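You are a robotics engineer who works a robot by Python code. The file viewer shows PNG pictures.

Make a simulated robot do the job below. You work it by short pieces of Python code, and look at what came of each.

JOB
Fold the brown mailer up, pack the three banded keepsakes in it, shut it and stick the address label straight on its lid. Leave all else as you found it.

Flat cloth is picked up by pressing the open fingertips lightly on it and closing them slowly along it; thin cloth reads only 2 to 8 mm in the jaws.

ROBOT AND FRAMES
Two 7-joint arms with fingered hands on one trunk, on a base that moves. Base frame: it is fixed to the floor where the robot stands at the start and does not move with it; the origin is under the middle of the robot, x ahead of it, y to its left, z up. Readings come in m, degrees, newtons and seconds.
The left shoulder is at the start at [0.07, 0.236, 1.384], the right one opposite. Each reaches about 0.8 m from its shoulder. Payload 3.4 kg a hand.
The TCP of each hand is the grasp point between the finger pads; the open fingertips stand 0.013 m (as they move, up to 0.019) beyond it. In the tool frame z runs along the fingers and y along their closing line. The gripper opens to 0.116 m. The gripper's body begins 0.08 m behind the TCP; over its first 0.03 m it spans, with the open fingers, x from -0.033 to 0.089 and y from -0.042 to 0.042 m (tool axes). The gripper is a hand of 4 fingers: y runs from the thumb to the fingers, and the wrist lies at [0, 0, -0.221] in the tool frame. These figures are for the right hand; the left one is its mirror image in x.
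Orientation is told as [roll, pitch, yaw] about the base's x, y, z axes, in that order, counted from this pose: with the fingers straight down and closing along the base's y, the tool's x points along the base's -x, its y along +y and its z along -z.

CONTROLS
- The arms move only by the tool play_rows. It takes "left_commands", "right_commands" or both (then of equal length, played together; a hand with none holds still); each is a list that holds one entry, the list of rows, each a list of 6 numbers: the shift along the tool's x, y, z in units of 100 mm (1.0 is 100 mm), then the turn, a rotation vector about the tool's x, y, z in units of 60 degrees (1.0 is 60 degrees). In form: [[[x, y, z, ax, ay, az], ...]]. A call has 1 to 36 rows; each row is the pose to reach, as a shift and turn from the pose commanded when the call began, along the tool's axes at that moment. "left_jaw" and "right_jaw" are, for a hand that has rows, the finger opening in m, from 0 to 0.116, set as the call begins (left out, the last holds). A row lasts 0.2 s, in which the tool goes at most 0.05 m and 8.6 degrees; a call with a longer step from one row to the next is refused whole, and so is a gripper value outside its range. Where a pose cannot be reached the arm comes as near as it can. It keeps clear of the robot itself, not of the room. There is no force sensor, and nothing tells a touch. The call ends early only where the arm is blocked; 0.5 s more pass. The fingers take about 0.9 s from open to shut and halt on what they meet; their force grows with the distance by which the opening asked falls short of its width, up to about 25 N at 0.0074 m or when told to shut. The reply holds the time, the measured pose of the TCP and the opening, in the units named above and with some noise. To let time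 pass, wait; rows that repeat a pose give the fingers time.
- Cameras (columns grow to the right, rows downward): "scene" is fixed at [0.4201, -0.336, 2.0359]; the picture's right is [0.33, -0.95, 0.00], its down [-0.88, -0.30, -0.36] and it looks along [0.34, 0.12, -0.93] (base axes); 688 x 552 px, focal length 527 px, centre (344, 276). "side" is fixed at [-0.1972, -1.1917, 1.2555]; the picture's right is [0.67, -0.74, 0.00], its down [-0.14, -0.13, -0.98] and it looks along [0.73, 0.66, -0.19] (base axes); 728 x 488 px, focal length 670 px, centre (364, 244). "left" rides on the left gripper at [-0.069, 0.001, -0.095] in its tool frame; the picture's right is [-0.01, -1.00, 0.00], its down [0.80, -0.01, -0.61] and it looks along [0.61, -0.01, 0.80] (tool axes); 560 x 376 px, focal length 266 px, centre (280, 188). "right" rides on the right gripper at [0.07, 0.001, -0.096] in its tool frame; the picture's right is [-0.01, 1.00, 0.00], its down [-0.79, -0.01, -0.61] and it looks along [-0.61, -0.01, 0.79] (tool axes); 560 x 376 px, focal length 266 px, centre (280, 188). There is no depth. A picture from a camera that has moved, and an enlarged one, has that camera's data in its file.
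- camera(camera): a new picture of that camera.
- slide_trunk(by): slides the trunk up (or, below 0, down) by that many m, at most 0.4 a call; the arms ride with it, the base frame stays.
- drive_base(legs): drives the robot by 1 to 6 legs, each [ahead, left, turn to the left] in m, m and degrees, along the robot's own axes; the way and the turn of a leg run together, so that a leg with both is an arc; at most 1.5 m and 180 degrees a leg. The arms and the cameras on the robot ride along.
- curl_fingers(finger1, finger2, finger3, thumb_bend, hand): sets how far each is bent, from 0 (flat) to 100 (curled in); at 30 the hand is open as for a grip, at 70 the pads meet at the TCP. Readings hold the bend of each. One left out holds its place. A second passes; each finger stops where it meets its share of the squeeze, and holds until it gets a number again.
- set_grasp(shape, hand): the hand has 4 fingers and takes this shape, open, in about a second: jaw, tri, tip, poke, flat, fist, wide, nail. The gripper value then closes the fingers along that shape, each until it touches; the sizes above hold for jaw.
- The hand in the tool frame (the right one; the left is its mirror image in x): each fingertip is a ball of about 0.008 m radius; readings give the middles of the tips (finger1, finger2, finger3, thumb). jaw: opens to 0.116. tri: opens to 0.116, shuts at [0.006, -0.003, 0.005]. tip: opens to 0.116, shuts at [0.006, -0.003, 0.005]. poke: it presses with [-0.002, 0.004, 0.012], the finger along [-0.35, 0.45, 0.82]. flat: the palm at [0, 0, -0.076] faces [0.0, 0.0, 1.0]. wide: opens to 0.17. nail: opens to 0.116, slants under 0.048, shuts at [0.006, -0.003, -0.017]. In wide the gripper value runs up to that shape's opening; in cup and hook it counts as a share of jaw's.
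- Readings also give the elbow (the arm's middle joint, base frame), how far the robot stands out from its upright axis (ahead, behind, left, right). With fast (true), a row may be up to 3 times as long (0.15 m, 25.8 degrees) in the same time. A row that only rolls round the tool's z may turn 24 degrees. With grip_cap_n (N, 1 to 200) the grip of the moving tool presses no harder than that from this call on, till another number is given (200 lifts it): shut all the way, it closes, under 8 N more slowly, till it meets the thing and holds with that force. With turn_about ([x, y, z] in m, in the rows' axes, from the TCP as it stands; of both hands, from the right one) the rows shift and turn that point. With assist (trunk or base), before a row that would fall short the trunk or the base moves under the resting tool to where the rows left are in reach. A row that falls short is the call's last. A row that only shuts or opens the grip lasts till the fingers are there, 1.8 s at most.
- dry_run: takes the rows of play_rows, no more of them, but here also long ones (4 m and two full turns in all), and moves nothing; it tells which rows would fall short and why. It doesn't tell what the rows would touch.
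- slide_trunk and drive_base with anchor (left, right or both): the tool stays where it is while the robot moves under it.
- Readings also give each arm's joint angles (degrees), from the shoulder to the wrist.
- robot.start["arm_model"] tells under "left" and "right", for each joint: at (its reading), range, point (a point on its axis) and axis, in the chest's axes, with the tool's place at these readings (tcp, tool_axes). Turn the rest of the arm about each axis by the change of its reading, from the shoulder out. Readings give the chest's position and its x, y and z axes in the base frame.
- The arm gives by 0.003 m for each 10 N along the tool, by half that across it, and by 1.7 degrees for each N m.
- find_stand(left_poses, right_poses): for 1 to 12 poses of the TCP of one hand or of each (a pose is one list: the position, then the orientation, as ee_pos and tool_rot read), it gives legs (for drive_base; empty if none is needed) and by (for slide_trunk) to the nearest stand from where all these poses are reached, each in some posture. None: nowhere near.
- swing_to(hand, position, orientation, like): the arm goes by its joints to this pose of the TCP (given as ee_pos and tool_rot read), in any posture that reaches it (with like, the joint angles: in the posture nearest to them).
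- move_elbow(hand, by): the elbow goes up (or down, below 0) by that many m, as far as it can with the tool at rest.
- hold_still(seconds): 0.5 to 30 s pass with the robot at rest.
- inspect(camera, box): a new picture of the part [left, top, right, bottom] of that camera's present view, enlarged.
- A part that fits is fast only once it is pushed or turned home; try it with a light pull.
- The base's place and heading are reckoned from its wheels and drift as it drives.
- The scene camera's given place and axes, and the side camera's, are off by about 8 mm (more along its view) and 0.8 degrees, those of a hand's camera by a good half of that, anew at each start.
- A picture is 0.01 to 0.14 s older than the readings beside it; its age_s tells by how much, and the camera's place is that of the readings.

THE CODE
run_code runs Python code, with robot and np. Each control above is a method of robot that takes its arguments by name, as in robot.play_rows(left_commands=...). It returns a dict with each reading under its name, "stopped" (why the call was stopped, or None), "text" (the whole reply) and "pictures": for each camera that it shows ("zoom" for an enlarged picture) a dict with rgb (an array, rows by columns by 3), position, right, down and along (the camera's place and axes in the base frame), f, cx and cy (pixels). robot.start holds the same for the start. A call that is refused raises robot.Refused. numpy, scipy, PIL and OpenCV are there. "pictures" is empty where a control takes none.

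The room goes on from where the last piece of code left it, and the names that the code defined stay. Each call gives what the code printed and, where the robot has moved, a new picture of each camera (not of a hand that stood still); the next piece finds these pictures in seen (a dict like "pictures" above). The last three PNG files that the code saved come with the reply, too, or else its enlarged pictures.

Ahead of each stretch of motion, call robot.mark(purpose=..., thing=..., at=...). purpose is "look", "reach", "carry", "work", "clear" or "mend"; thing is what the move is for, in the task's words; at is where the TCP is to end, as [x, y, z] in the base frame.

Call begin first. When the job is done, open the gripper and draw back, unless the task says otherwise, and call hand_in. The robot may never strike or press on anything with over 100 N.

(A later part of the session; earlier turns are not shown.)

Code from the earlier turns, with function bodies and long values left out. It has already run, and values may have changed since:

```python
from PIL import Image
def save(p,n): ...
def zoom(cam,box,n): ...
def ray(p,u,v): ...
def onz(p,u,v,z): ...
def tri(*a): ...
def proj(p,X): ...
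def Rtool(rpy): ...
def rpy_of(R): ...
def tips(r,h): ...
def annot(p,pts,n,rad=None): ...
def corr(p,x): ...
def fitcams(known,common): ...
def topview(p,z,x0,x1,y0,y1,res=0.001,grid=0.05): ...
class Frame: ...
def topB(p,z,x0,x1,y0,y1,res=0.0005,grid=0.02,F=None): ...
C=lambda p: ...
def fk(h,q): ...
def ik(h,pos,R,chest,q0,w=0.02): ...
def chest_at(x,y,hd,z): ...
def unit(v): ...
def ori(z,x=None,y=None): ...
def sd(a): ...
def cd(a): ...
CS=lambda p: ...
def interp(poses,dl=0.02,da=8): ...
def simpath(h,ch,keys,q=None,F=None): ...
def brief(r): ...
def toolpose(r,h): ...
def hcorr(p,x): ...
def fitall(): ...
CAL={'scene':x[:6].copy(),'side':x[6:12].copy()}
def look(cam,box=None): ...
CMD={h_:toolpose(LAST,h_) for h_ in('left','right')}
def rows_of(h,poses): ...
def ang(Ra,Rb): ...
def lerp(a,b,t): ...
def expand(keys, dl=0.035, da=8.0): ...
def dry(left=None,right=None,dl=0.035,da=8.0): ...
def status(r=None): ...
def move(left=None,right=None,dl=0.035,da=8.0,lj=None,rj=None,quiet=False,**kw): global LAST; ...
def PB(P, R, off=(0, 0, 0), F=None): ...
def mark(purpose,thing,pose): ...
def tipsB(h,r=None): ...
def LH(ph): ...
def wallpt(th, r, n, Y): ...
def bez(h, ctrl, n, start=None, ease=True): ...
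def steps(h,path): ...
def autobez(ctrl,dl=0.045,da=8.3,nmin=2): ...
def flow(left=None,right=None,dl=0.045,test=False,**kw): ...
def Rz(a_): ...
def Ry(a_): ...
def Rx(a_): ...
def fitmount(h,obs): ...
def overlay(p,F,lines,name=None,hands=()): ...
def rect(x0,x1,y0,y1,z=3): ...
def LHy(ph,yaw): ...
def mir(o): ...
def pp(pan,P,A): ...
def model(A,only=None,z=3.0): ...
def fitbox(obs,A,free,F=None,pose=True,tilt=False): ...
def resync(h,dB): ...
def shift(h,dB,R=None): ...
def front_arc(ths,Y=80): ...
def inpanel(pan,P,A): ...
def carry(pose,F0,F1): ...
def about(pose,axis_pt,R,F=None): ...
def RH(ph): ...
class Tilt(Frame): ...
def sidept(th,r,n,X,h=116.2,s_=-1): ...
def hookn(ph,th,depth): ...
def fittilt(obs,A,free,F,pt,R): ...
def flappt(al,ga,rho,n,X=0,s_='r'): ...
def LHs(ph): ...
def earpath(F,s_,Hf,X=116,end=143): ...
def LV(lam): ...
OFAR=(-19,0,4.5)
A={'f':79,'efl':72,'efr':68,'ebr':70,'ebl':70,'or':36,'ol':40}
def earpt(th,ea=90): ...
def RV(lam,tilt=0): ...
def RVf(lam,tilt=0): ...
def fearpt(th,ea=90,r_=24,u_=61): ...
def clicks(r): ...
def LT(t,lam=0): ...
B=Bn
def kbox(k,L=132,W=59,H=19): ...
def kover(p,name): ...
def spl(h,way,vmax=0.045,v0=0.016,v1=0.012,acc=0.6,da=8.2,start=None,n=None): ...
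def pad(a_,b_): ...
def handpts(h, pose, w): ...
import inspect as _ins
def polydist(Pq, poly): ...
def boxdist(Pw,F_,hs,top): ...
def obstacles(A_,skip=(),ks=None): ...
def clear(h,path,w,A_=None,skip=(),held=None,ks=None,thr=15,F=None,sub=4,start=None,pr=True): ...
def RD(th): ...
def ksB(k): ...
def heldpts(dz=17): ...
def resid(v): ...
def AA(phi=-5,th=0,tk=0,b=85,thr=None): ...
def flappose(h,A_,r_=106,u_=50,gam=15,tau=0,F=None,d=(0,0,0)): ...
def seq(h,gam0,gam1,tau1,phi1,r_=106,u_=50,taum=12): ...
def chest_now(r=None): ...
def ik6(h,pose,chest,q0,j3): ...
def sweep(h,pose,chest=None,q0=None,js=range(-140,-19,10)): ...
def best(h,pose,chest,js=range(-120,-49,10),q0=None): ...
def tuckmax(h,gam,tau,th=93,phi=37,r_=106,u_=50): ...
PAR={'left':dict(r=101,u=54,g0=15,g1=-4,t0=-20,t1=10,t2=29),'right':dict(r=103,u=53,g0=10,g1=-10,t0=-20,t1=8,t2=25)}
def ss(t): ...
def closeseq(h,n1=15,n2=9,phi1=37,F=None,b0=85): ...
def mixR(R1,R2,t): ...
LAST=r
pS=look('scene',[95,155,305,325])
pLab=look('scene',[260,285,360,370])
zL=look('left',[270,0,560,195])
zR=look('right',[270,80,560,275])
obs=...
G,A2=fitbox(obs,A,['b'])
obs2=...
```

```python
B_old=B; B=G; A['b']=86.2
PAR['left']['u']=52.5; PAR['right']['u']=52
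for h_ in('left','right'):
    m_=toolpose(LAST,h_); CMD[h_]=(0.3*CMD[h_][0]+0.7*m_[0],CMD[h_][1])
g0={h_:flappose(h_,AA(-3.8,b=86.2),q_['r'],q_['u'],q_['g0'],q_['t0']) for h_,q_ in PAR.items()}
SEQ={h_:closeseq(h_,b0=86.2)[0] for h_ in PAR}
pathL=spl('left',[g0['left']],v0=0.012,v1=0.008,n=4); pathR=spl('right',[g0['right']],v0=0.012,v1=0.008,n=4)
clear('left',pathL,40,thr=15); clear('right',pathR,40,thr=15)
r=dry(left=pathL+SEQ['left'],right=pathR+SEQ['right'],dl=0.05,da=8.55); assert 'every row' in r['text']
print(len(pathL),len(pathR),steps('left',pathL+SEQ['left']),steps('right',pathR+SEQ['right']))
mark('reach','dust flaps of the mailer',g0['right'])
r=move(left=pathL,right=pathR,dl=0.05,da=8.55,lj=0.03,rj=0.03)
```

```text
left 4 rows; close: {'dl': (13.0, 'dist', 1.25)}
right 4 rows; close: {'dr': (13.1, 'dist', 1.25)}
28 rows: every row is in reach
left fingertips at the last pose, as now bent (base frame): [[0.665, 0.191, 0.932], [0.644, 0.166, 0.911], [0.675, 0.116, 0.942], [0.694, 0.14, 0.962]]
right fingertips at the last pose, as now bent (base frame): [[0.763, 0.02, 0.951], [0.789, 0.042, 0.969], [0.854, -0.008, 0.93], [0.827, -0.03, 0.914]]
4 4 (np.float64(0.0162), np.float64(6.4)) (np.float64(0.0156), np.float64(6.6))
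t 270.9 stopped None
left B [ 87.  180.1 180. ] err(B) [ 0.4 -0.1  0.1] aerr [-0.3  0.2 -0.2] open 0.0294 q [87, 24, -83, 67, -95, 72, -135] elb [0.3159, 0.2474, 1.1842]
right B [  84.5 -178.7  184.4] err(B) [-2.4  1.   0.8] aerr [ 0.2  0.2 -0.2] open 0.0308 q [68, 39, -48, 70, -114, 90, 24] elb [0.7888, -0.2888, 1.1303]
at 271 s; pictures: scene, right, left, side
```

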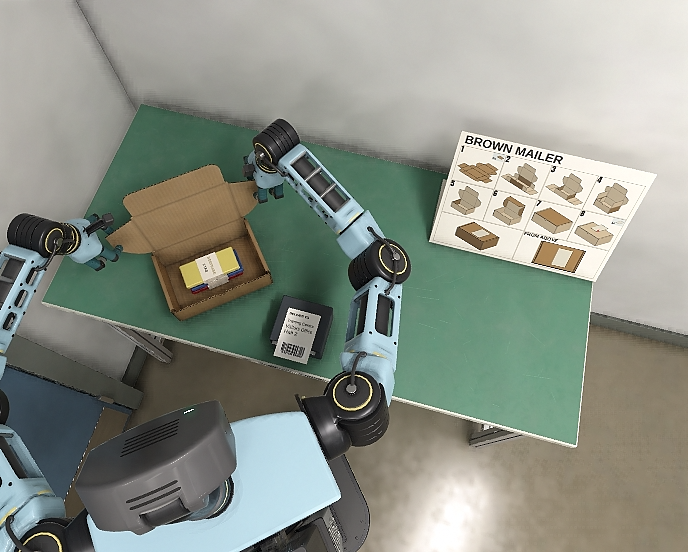

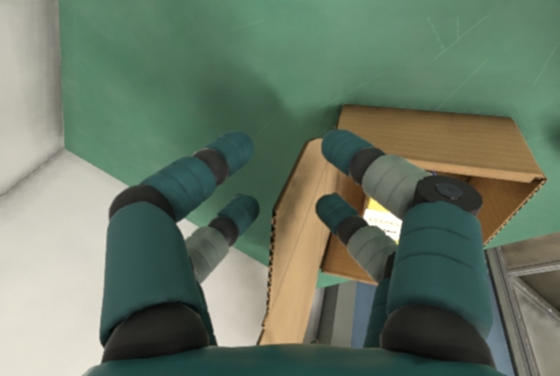

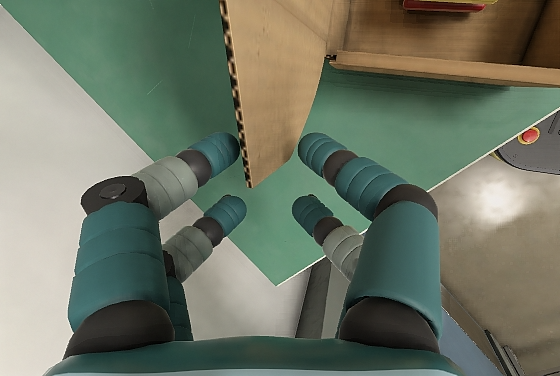

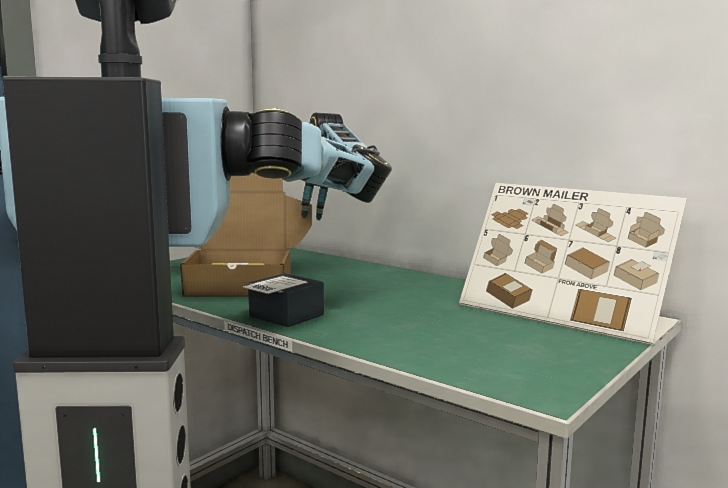

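```python
CMD['right']=(CMD['right'][0]+B.R@np.array([-1.8,0.8,0.6])/1000,CMD['right'][1])
mark('reach','dust flaps of the mailer',g0['right'])
r=move(left=[CMD['left']],right=[CMD['right']],lj=0.0,rj=0.0,grip_cap_n=200)
print(r['left_fingertips'],r['right_fingertips'],sep='\n')
pS=look('scene',[60,130,320,340]); overlay(pS,B,model(A,only=['f','b','lid','tuck','dl','dr','sl','sr']),'s1.png')
```

```text
t 273.4 stopped None
left B [ 87.3 179.9 178.7] err(B) [ 0.7 -0.4 -1.2] aerr [-0.3  0.3 -0.3] open 0.0005 q [87, 24, -83, 67, -95, 72, -135] elb [0.3159, 0.2474, 1.1842]
right B [  84.1 -178.4  184.3] err(B) [-0.9  0.6  0.1] aerr [ 0.2  0.3 -0. ] open 0.0 q [68, 39, -48, 71, -114, 90, 24] elb [0.7888, -0.2888, 1.1303]
[[-0.0189, 0.0084, 0.0049], [0.0187, 0.0034, 0.003], [0.0185, -0.0059, 0.0042], [-0.0184, -0.0048, 0.0033]]
[[0.0193, 0.006, 0.0045], [-0.0188, 0.0043, 0.004], [-0.0193, -0.0071, 0.0055], [0.0196, -0.0031, 0.0033]]
at 273 s; pictures: scene, right, left, side, s1.png
```

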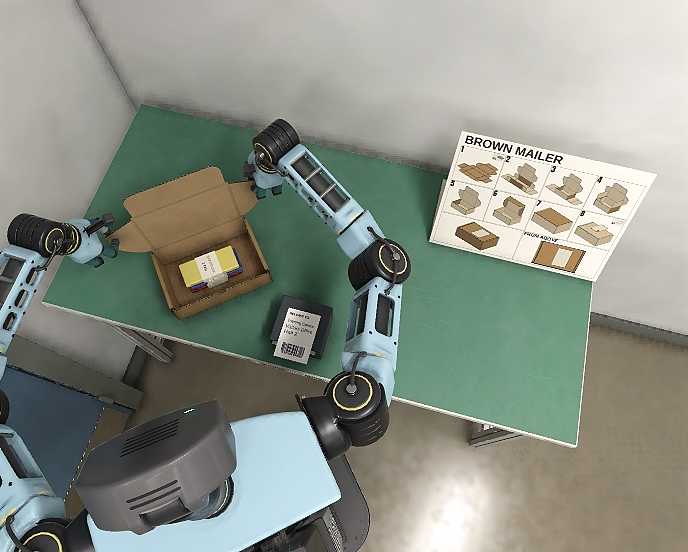

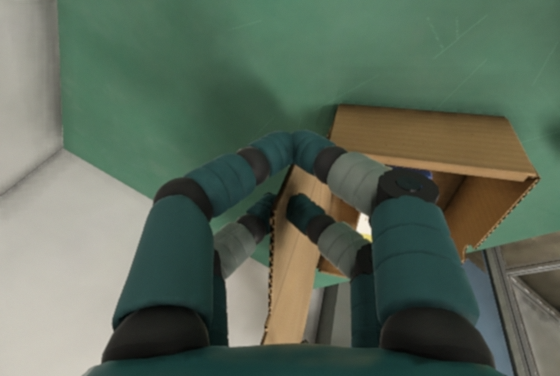

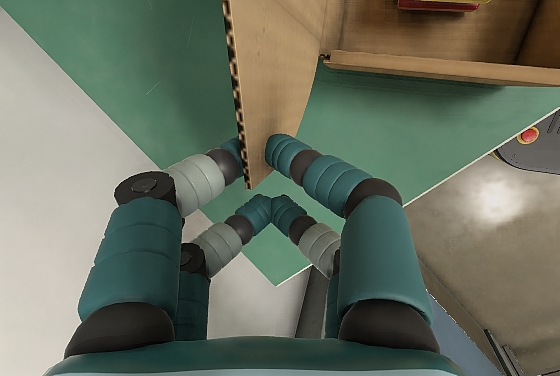

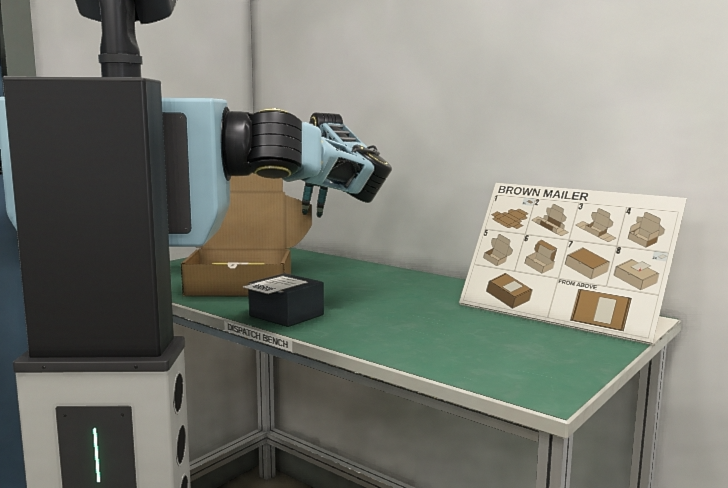

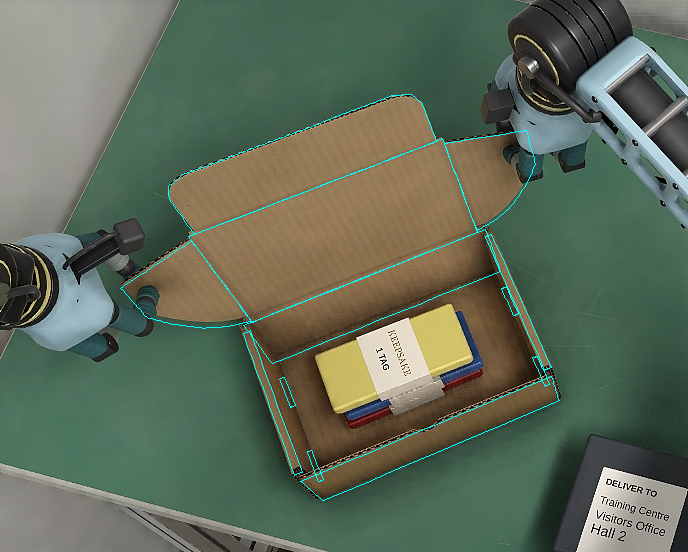

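```python
mark('work','dust flaps of the mailer',SEQ['right'][14])
r=move(left=SEQ['left'][:15],right=SEQ['right'][:15],dl=0.05,da=8.55)
print(r['left_fingertips'],r['right_fingertips'],sep='\n')
A1=AA(-3.8,100,b=86.2)
pS=look('scene',[90,140,310,330]); overlay(pS,B,model(A1,only=['f','b','lid','tuck','dl','dr','sl','sr']),'s1.png')
pD=look('side',[160,140,350,310]); overlay(pD,B,model(A1,only=['f','b','lid','tuck','dl','dr','sl','sr']),'s2.png')
```

```text
t 277.1 stopped None
left B [ 15.8  95.8 184.4] err(B) [-1.4 -0.8 -0.3] aerr [-0.3  0.2  0.2] open 0.0002 q [89, 15, -84, 75, -100, 82, -21] elb [0.3553, 0.2265, 1.1913]
right B [ 19.3 -96.7 189.4] err(B) [ 1.3 -0.2  1. ] aerr [-0.1  0.2  0. ] open 0.0 q [68, 35, -51, 84, -112, 103, 139] elb [0.7811, -0.2693, 1.1239]
[[-0.0194, 0.0075, 0.0034], [0.0187, 0.0034, 0.003], [0.0185, -0.0059, 0.0042], [-0.0183, -0.0063, 0.0049]]
[[0.0193, 0.006, 0.0045], [-0.0194, 0.0056, 0.0048], [-0.0185, -0.0058, 0.0041], [0.0196, -0.0031, 0.0033]]
at 277 s; pictures: scene, right, left, side, s1.png, s2.png
```

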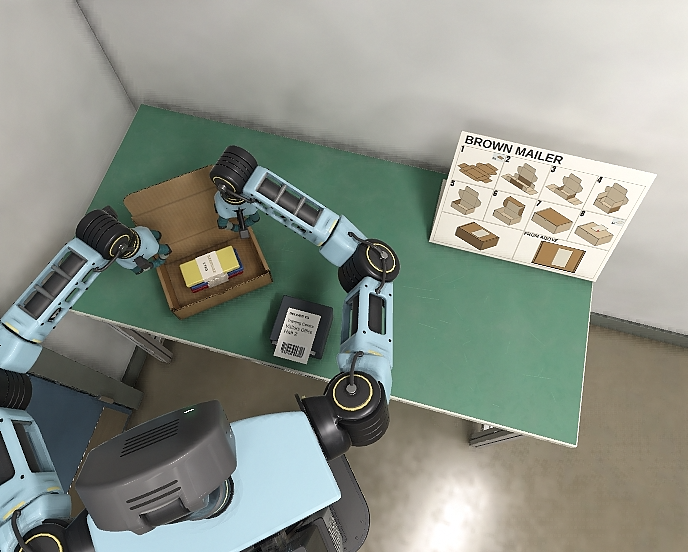

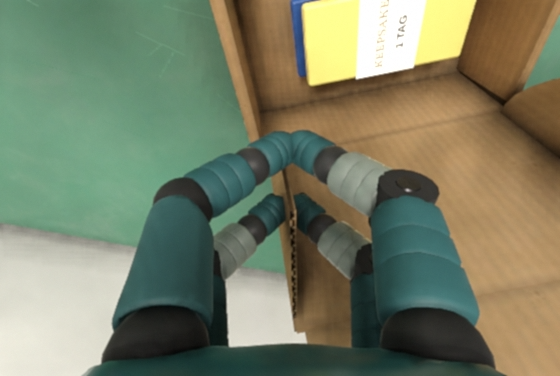

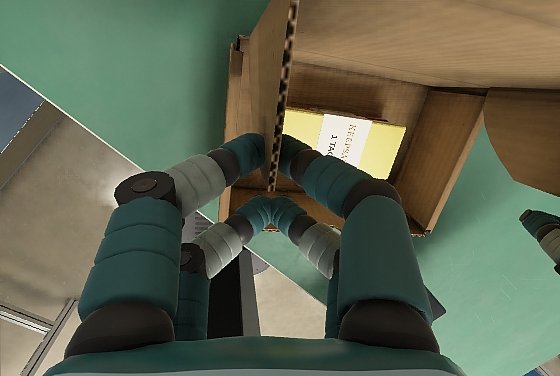

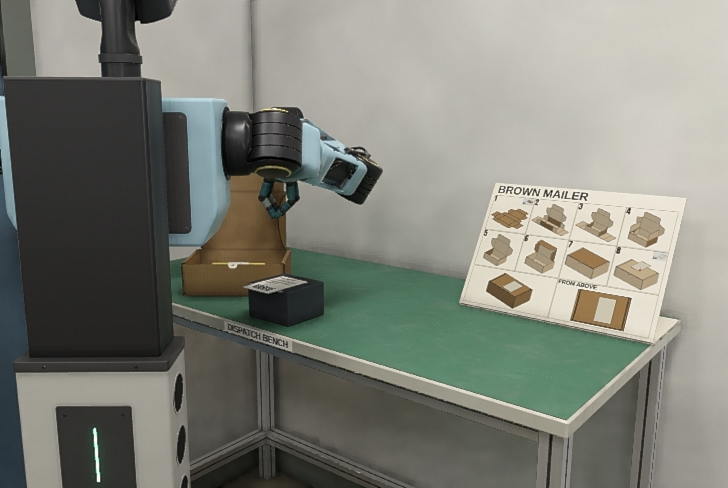

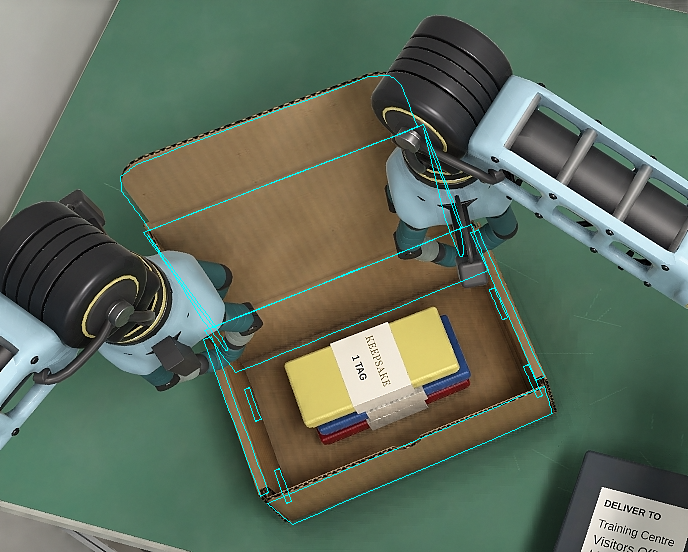

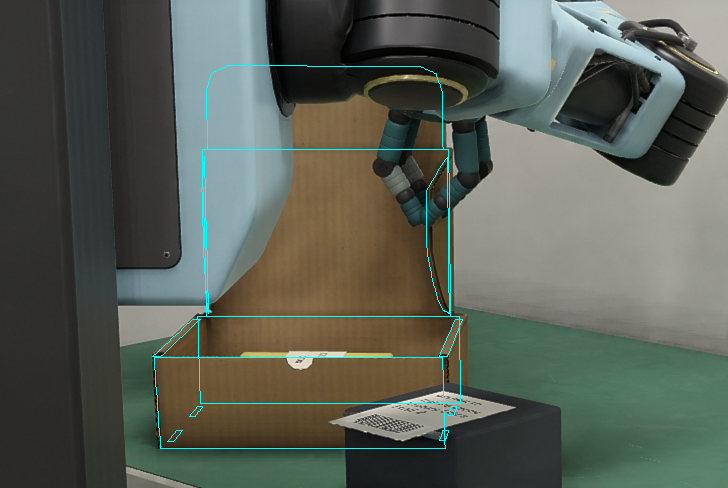

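```python
r=dry(left=SEQ['left'][15:],right=SEQ['right'][15:],dl=0.05,da=8.55); assert 'every row' in r['text']
mark('work','lid of the mailer',SEQ['right'][-1])
r=move(left=SEQ['left'][15:],right=SEQ['right'][15:],dl=0.05,da=8.55)
print(r['left_fingertips'],r['right_fingertips'],sep='\n')
A1=AA(37,95,b=86.2); ONLY=['f','b','lid','tuck','dl','dr','sl','sr']
pS=look('scene',[90,160,310,340]); overlay(pS,B,model(A1,only=ONLY),'s1.png')
pD=look('side',[160,160,350,310]); overlay(pD,B,model(A1,only=ONLY),'s2.png')
pL=look('left'); pR=look('right')
Image.fromarray(np.concatenate([np.array(overlay(pL,B,model(A1,only=ONLY))),np.array(overlay(pR,B,model(A1,only=ONLY)))],1)).save('h1.png')
```

```text
9 rows: every row is in reach
left fingertips at the last pose, as now bent (base frame): [[0.675, 0.171, 0.945], [0.657, 0.143, 0.926], [0.661, 0.137, 0.93], [0.681, 0.161, 0.95]]
right fingertips at the last pose, as now bent (base frame): [[0.792, -0.001, 0.935], [0.819, 0.021, 0.951], [0.827, 0.014, 0.947], [0.799, -0.007, 0.932]]
t 280.5 stopped None
left B [-40.8 104.2 122.1] err(B) [-1.6 -0.1  0.2] aerr [-0.  -0.2  0.4] open 0.0006 q [72, 42, -89, 114, -134, 48, -9] elb [0.2316, 0.2673, 1.1286]
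right B [ -42.9 -104.1  128.8] err(B) [-2.2  0.   2.9] aerr [ 0.1 -0.6 -0.1] open 0.0 q [32, 64, -38, 118, -109, 58, 130] elb [0.7555, -0.4371, 1.0951]
[[-0.019, 0.0058, 0.0019], [0.0187, 0.0034, 0.003], [0.0185, -0.0059, 0.0042], [-0.0188, -0.0071, 0.0043]]
[[0.0193, 0.006, 0.0045], [-0.0194, 0.0082, 0.0049], [-0.0187, -0.0049, 0.0026], [0.0196, -0.0031, 0.0033]]
at 280 s; pictures: scene, right, left, side, s1.png, s2.png, h1.png
```

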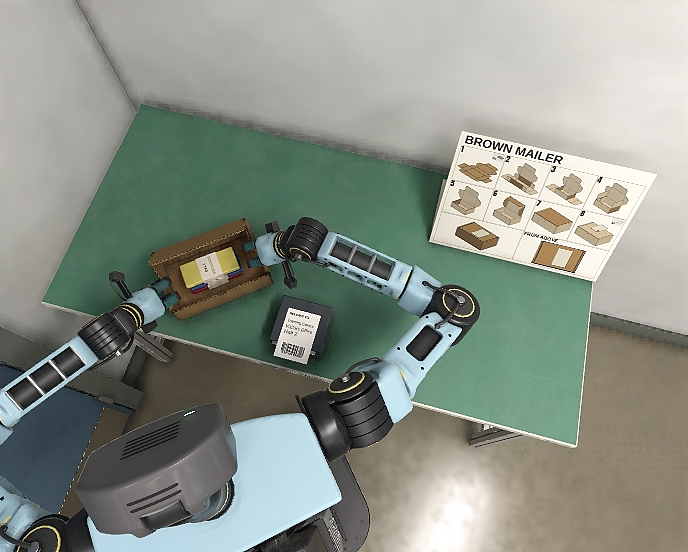

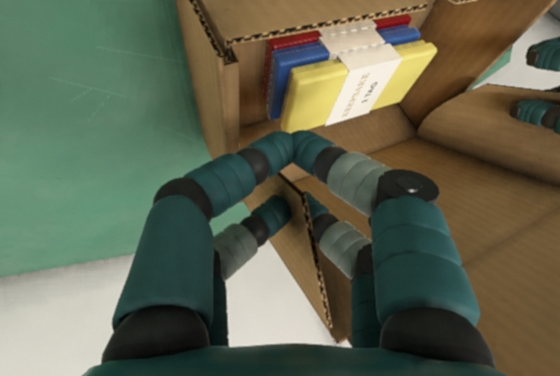

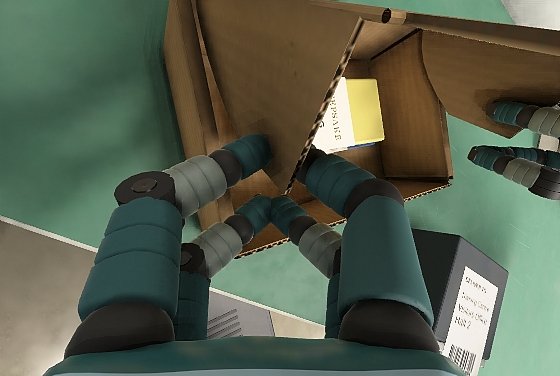

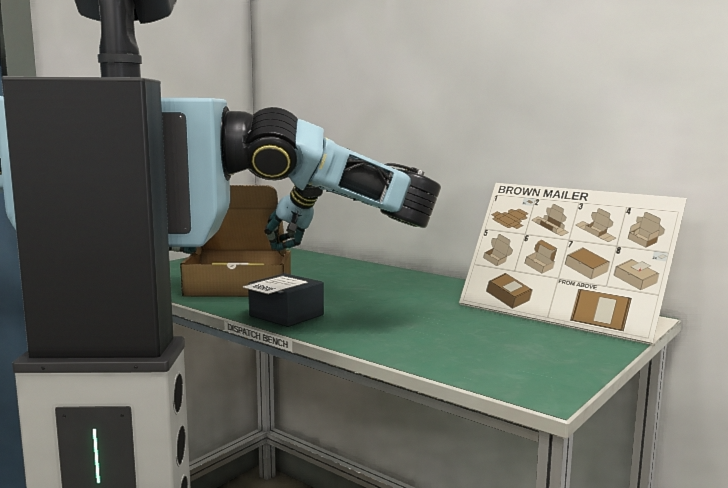

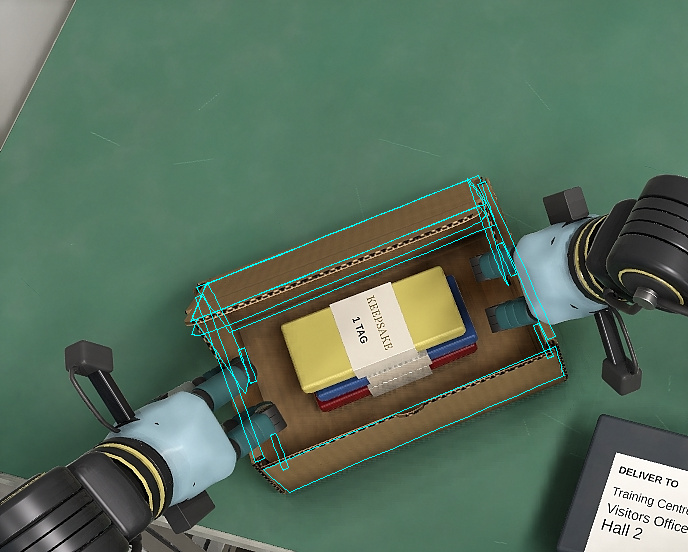

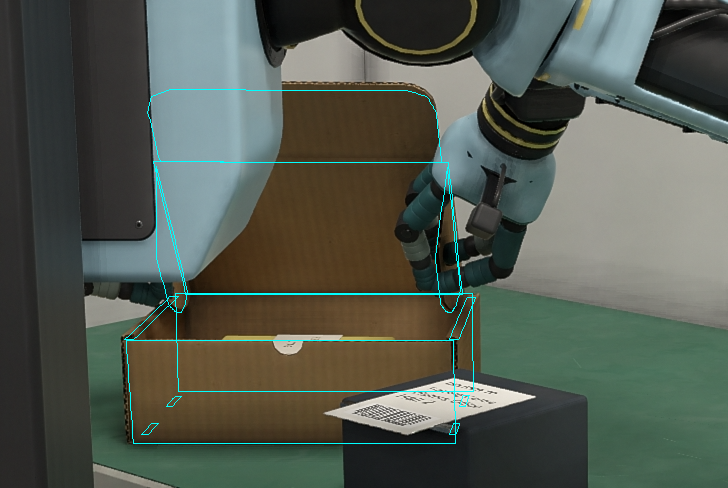

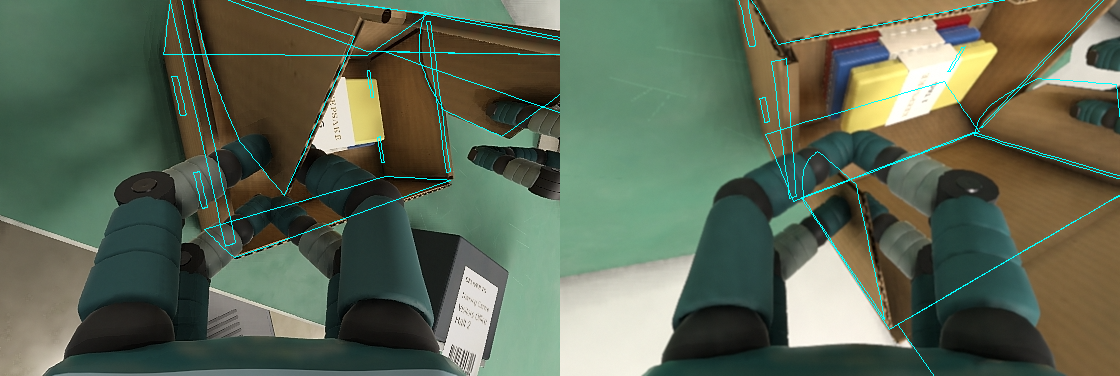

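```python
z1=look('left',[140,0,360,200]); save(z1,'l1.png')
z2=look('left',[370,0,560,200]); save(z2,'l2.png')
z3=look('side',[245,175,315,300]); save(z3,'s2.png')
```

```text
at 280 s; pictures: l1.png, l2.png, s2.png
```

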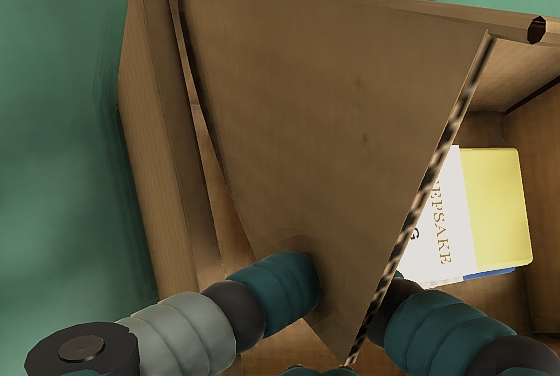

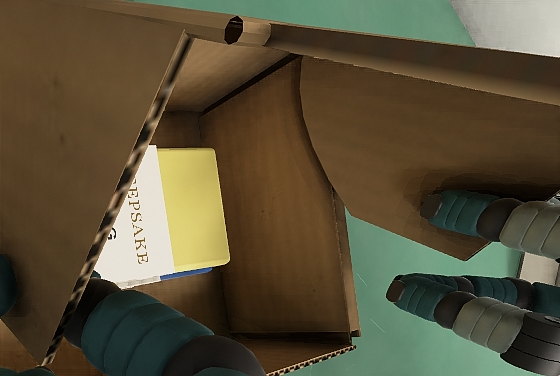

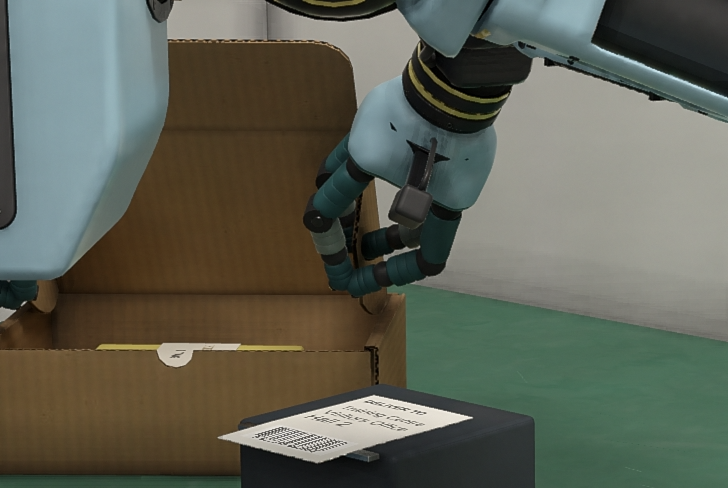

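```python
pS=look('scene',[130,200,290,330]); save(pS,'s0.png')
obs=[(z1,'lid',(303.5,103.2,1.5),(537,28)),(z1,'dl',(272.8,177.3,1.5),(349,366)),(z2,'f',(-155,-116.2,1.5),(354,347)),(z2,'dr',(272.8,-177.3,3),(465,260)),(z2,'dr',(220.8,-177.3,3),(352,215))]
A1=AA(36,95,b=86.2)
G,A2=fitbox(obs,A1,['lid','dl','dr'])
overlay(pS,G,model(A2,only=ONLY),'s1.png'); overlay(z3,G,model(A2,only=ONLY),'s2.png')
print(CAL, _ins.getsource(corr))
```

```text
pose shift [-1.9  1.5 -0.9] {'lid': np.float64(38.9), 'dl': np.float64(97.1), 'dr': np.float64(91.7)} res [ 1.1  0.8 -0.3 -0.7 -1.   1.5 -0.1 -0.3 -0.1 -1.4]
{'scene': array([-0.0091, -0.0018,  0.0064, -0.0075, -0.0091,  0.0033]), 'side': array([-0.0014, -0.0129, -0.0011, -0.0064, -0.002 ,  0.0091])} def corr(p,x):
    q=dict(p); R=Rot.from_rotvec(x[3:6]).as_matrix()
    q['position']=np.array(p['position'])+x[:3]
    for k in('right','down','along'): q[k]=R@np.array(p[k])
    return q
at 280 s; pictures: s0.png, s1.png, s2.png
```

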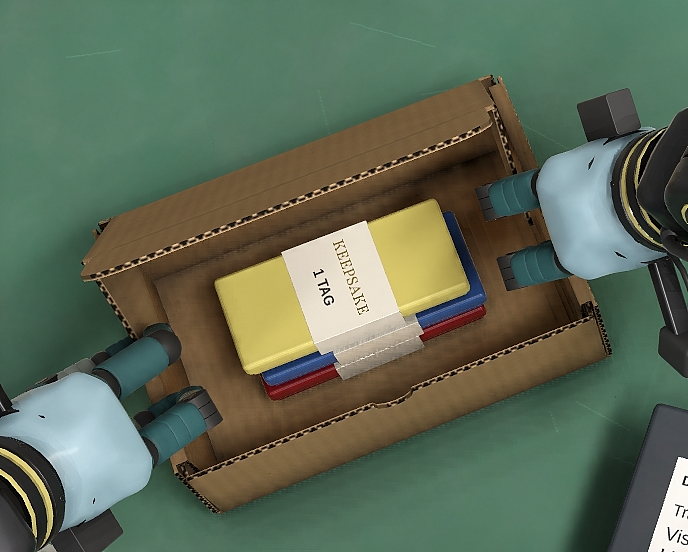

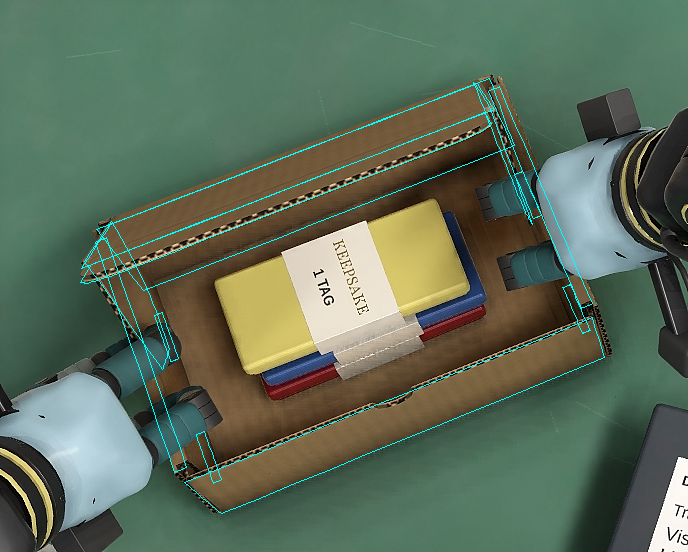

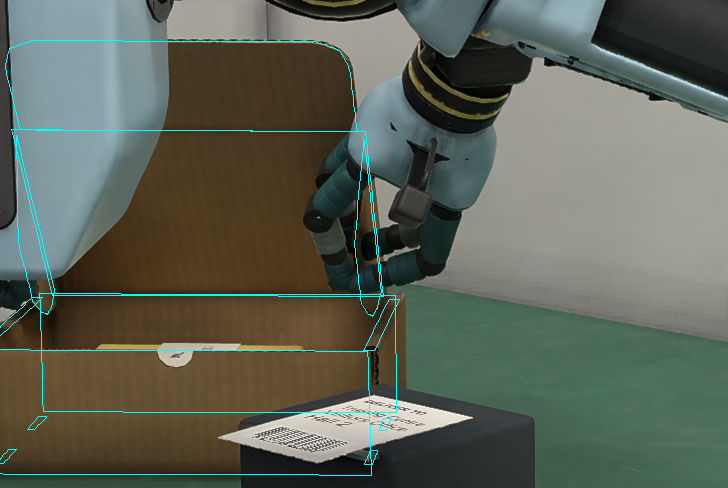

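```python
B=Frame(B.w(np.array([-0.0005,0,0])),B.yaw); b0=86.2
def pinch_ru(h,A_):
    pan='dl' if h=='left' else 'dr'; s_=1 if h=='left' else -1
    po=toolpose(LAST,h); P=B.l(po[0]+po[1]@np.array(OFAR)/1000)*1000
    Q=pp(pan,[(154.8,s_*108.3,1.5),(155.8,s_*108.3,1.5),(154.8,s_*109.3,1.5),(154.8,s_*108.3,0.5)],A_)
    return np.round([(P-Q[0])@(Q[i_]-Q[0]) for i_ in(1,2,3)],1)
print(pinch_ru('left',AA(35,96,b=b0)),pinch_ru('right',AA(35,94,b=b0)))
def tuckball(phi,tk,rho,Y=-10,off=9.5,b=None): return pp('tuck',(303.5+rho,Y,1.5-off),AA(phi,92,tk,b=b or b0))
def lidball(phi,r_,Y=30,off=9.5,b=None): return pp('lid',(154.8+r_,Y,1.5-off),AA(phi,92,0,b=b or b0))
ru=pinch_ru('left',AA(35,96,b=b0)); PH=39
endL=flappose('left',AA(PH,93.5,b=b0),ru[0],ru[1],-5,30)
Rt=RV(15,10); Rr0=B.R.T@CMD['right'][1]; P0=B.l(CMD['right'][0]+CMD['right'][1]@np.array(OFAR)/1000)*1000; print(P0)
c0=tuckball(PH,0,61); print(c0)
wayR=[PB(P0+[-24,-1,20],Rr0,OFAR),PB(P0+[-62,6,72],mixR(Rr0,Rt,0.25),OFAR),PB((-100,-60,262),mixR(Rr0,Rt,0.65),OFAR),PB((-72,-24,290),mixR(Rr0,Rt,0.95),OFAR),PB(c0+[3,0,24],Rt,OFAR)]
pathR=spl('right',wayR,v0=0.010,v1=0.010,acc=0.5)
pathL=[lerp(CMD['left'],endL,min(1,(i_+1)/3)) for i_ in range(len(pathR))]
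Af=lambda t:AA(35+(PH-35)*min(1,t/3),93,b=b0,thr=92)
clear('right',pathR,24,A_=Af,thr=25); clear('right',pathR[3:],24,A_=Af,thr=25,start=pathR[2])
push=[PB(tuckball(PH,0,61,off=15),Rt,OFAR)]+[PB(tuckball(PH,tk,61-9*tk/52),Rt,OFAR) for tk in np.arange(0,53,6.5)]
for tk in(45,50,55): clear('left',[endL],4,A_=AA(PH,93.5,tk,b=b0),start=endL,skip=('dl',),thr=10)
r=dry(left=pathL+[endL]*len(push),right=pathR+push,dl=0.05,da=8.55)
for po in (pathR[len(pathR)//2],pathR[-4],pathR[-1],push[-1]): print(best('right',po,chest_now()))
```

```text
[99.9 56.7  1.4] [104.7  55.2  -0.7]
[ -21.3555 -103.7679  130.9116]
[-43.0831 -10.     248.7735]
right 9 rows; close: {'tuck': (10.2, 'dist', 9.0), 'dr': (5.6, 'dist', 0.25), 'or': (17.0, 'dist', 0.25), 'sr': (17.0, 'dist', 0.25), 'ir': (17.6, 'dist', 0.25)}
right 6 rows; close: {'tuck': (10.2, 'dist', 6.0)}
left 1 rows; close: {'tuck': (7.3, 'prox', 1.0), 'ol': (7.8, 'dist', 0.25), 'sl': (6.1, 'dist', 1.0), 'il': (6.1, 'dist', 1.0)}
left 1 rows; close: {'tuck': (3.4, 'prox', 0.25), 'ol': (7.8, 'dist', 0.25), 'sl': (6.1, 'dist', 1.0), 'il': (6.1, 'dist', 1.0)}
left 1 rows; close: {'tuck': (-0.5, 'prox', 0.25), 'ol': (7.8, 'dist', 0.25), 'sl': (6.1, 'dist', 1.0), 'il': (6.1, 'dist', 1.0)}
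19 rows: every row is in reach
left fingertips at the last pose, as now bent (base frame): [[0.671, 0.167, 0.94], [0.653, 0.142, 0.918], [0.657, 0.135, 0.922], [0.678, 0.158, 0.944]]
right fingertips at the last pose, as now bent (base frame): [[0.695, 0.034, 1.014], [0.722, 0.06, 1.023], [0.73, 0.05, 1.023], [0.702, 0.027, 1.014]]
(np.float64(13.0), [131, 67, -120, 131, -83, 62, 153], [0.77, -0.43, 1.27])
(np.float64(16.0), [137, 53, -120, 123, -73, 64, 156], [0.76, -0.38, 1.32])
(np.float64(20.0), [131, 38, -120, 107, -68, 64, 152], [0.76, -0.31, 1.34])
(np.float64(14.0), [69, 42, -60, 116, -109, 96, 158], [0.79, -0.3, 1.13])
at 280 s; pictures: scene, side
```

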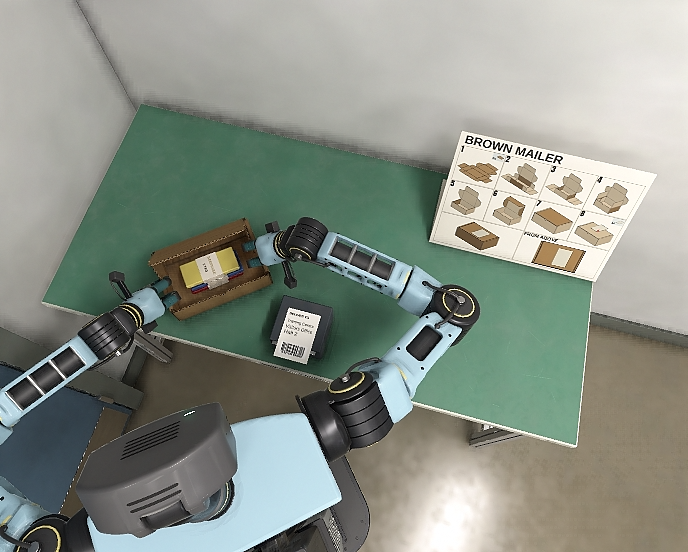

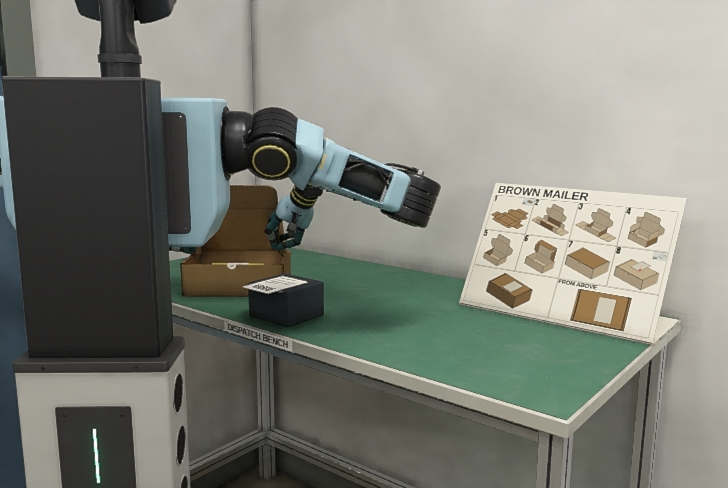

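```python
Rt=Rz(10)@RV(14,10)
wayR=[PB(P0+[-22,-1,21],Rr0,OFAR),PB(P0+[-56,5,74],mixR(Rr0,Rt,0.25),OFAR),PB((-98,-62,262),mixR(Rr0,Rt,0.65),OFAR),PB((-72,-26,294),mixR(Rr0,Rt,0.95),OFAR),PB(c0+[4,0,30],Rt,OFAR)]
pathR=[CMD['right']]+spl('right',wayR,v0=0.007,v1=0.010,acc=0.45,vmax=0.04)
pathL=[lerp(CMD['left'],endL,min(1,(i_+1)/3)) for i_ in range(len(pathR))]
clear('right',pathR,24,A_=Af,thr=25); res=clear('right',pathR[4:],24,A_=Af,thr=25,start=pathR[3])
push=[PB(tuckball(PH,0,61,off=15),Rt,OFAR)]+[PB(tuckball(PH,tk,61-9*tk/52),Rt,OFAR) for tk in np.arange(0,53,6.5)]
r=dry(left=pathL+[endL]*len(push),right=pathR+push,dl=0.05,da=8.55); assert 'every row' in r['text'] and res['tuck'][0]>12
mark('reach','tuck of the mailer lid',pathR[-1])
r=move(left=pathL,right=pathR,dl=0.05,da=8.55,rj=0.024)
A1=AA(PH,93.5,b=b0,thr=91)
pL=look('left'); pR=look('right')
Image.fromarray(np.concatenate([np.array(overlay(pL,B,model(A1,only=ONLY))),np.array(overlay(pR,B,model(A1,only=ONLY)))],1)).save('h1.png')
pD=look('side',[160,140,350,310]); overlay(pD,B,model(A1,only=ONLY),'s2.png')
```

```text
right 12 rows; close: {'tuck': (10.1, 'dist', 12.0), 'dr': (5.3, 'dist', 0.75), 'or': (15.1, 'dist', 1.0), 'sr': (15.1, 'dist', 1.0), 'ir': (15.7, 'dist', 1.0)}
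right 8 rows; close: {'tuck': (10.1, 'dist', 8.0), 'dr': (12.5, 'dist', 0.25)}
22 rows: every row is in reach
left fingertips at the last pose, as now bent (base frame): [[0.671, 0.167, 0.94], [0.653, 0.142, 0.918], [0.657, 0.135, 0.922], [0.678, 0.158, 0.944]]
right fingertips at the last pose, as now bent (base frame): [[0.7, 0.028, 1.015], [0.721, 0.059, 1.023], [0.731, 0.051, 1.023], [0.707, 0.023, 1.014]]
Traceback (most recent call last):
  File "code184", line 8, in <module>
    r=dry(left=pathL+[endL]*len(push),right=pathR+push,dl=0.05,da=8.55); assert 'every row' in r['text'] and res['tuck'][0]>12
                                                                                ^^^^^^^^^^^^^^^^^^^^^^^^^^^^^^^^^^^^^^^^^^^^^^
AssertionError
at 280 s; pictures: scene, side
```

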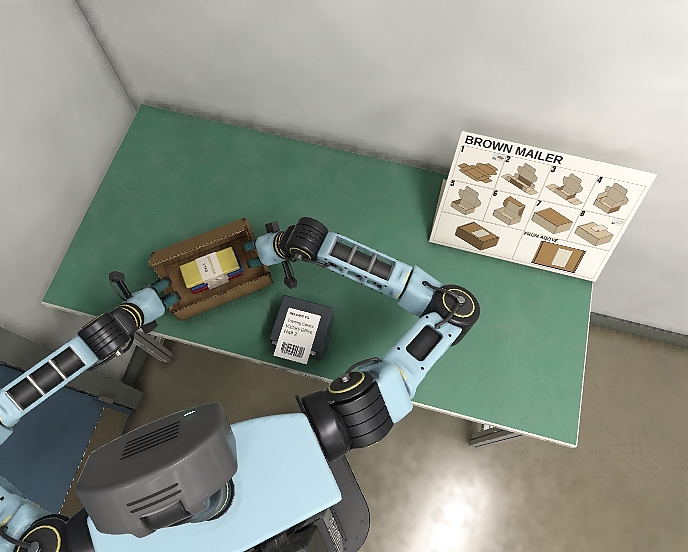

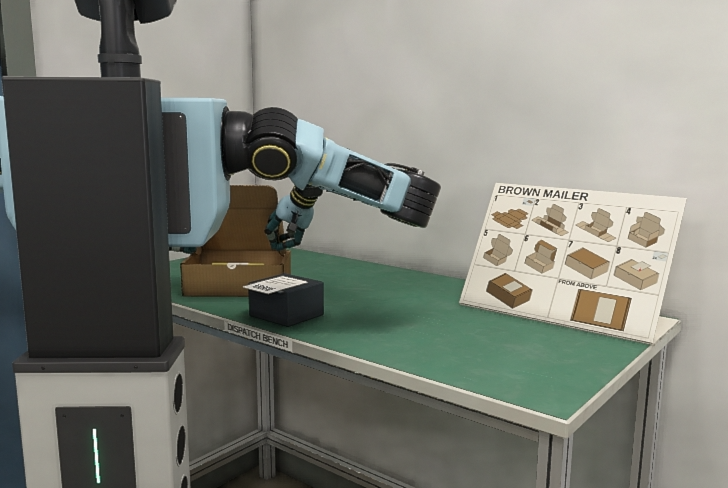

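```python
mark('reach','tuck of the mailer lid',pathR[-1])
r=move(left=pathL,right=pathR,dl=0.05,da=8.55,rj=0.024)
A1=AA(PH,93.5,b=b0,thr=91)
pL=look('left'); pR=look('right')
Image.fromarray(np.concatenate([np.array(overlay(pL,B,model(A1,only=ONLY))),np.array(overlay(pR,B,model(A1,only=ONLY)))],1)).save('h1.png')
pD=look('side',[160,140,350,310]); overlay(pD,B,model(A1,only=ONLY),'s2.png')
```

```text
t 283.6 stopped None
left B [-42.6 105.8 115.3] err(B) [ 0.7 -0.1  0.9] aerr [-0.1 -0.4  0.4] open 0.0006 q [72, 43, -90, 115, -135, 46, -11] elb [0.2234, 0.269, 1.1255]
right B [-60.2 -12.6 280. ] err(B) [-1.9  0.8  1.5] aerr [ 0.2  0.  -0.2] open 0.0238 q [81, 39, -59, 105, -96, 100, 145] elb [0.7928, -0.2764, 1.1718]
at 284 s; pictures: scene, right, left, side, h1.png, s2.png
```

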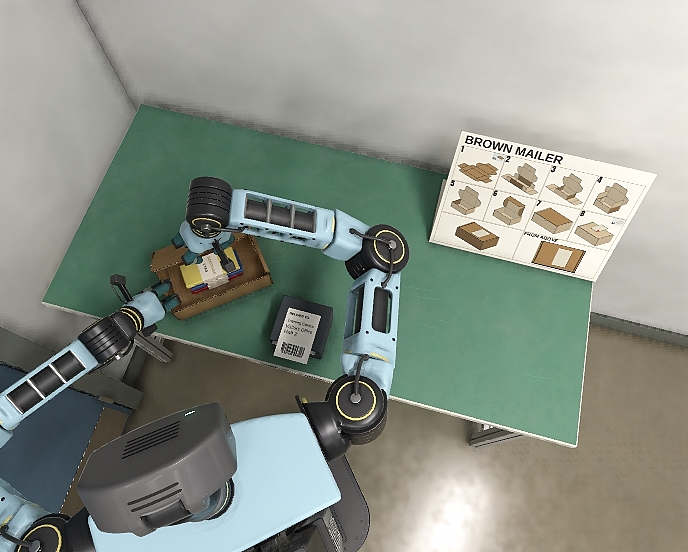

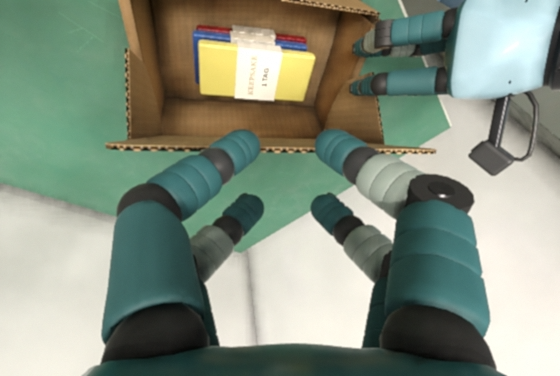

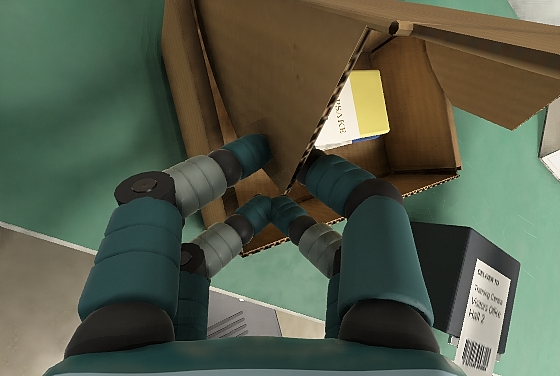

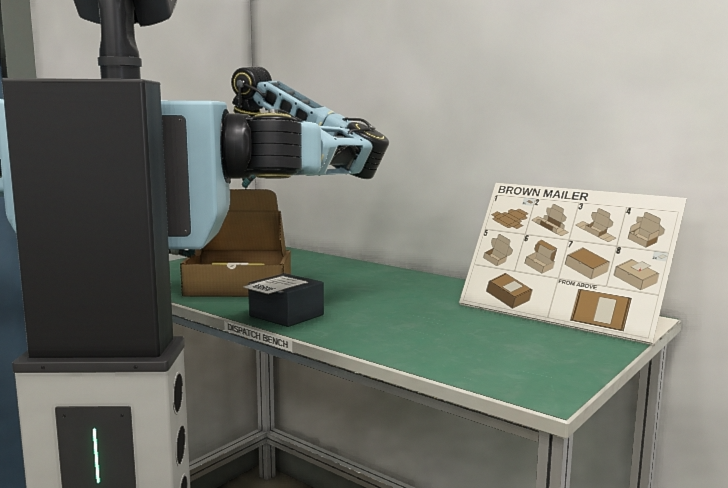

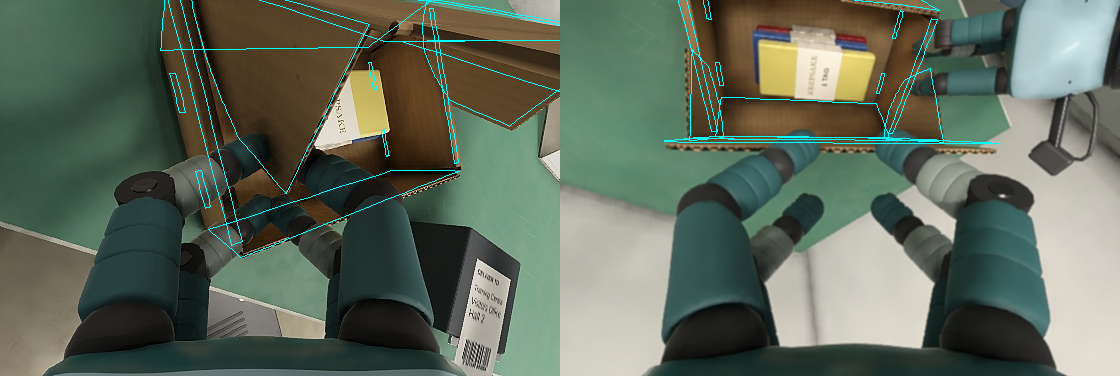

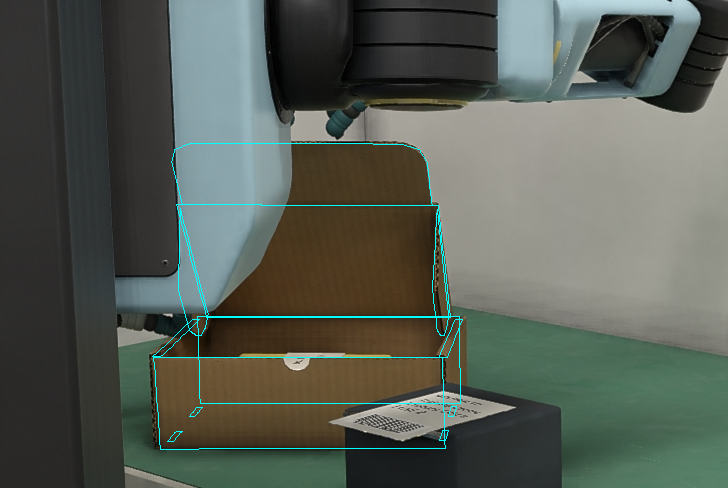

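```python
PH=38.8
push=[PB(tuckball(PH,0,61)+[3,0,20],Rt,OFAR),PB(tuckball(PH,0,61)+[2,0,9],Rt,OFAR)]+[PB(tuckball(PH,tk,61-9*tk/50),Rt,OFAR) for tk in np.linspace(0,50,9)]
print(steps('right',push))
mark('work','tuck of the mailer lid',push[-1])
r=move(right=push,dl=0.05,da=8.55,rj=0.0)
print(r['left_fingertips'],r['right_fingertips'],sep='\n')
A1=AA(PH,93.5,50,b=b0,thr=91)
pL=look('left'); pR=look('right')
Image.fromarray(np.concatenate([np.array(overlay(pL,B,model(A1,only=ONLY))),np.array(overlay(pR,B,model(A1,only=ONLY)))],1)).save('h1.png')
pD=look('side',[160,160,350,310]); overlay(pD,B,model(A1,only=ONLY),'s2.png')
pS=look('scene',[110,190,300,340]); overlay(pS,B,model(A1,only=ONLY),'s1.png')
```

```text
(np.float64(0.011), np.float64(0.0))
t 286.3 stopped None
left B [-41.6 105.2 112.2] err(B) [ 1.8 -0.8 -2.2] aerr [-0.1  0.1  0.2] open 0.0003 q [72, 43, -90, 114, -135, 46, -11] elb [0.2215, 0.2658, 1.1252]
right B [-83.2 -12.1 211. ] err(B) [-0.5  1.3  4.9] aerr [ 0.3 -0.4  0.2] open 0.0 q [72, 44, -62, 115, -102, 93, 147] elb [0.791, -0.3083, 1.1404]
[[-0.0194, 0.0059, 0.0032], [0.0187, 0.0034, 0.003], [0.0185, -0.0059, 0.0042], [-0.0179, -0.0077, 0.0041]]
[[0.019, 0.0063, 0.0042], [-0.019, 0.006, 0.004], [-0.0196, -0.0038, 0.0029], [0.0191, -0.0031, 0.0028]]
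at 286 s; pictures: scene, right, side, h1.png, s2.png, s1.png
```

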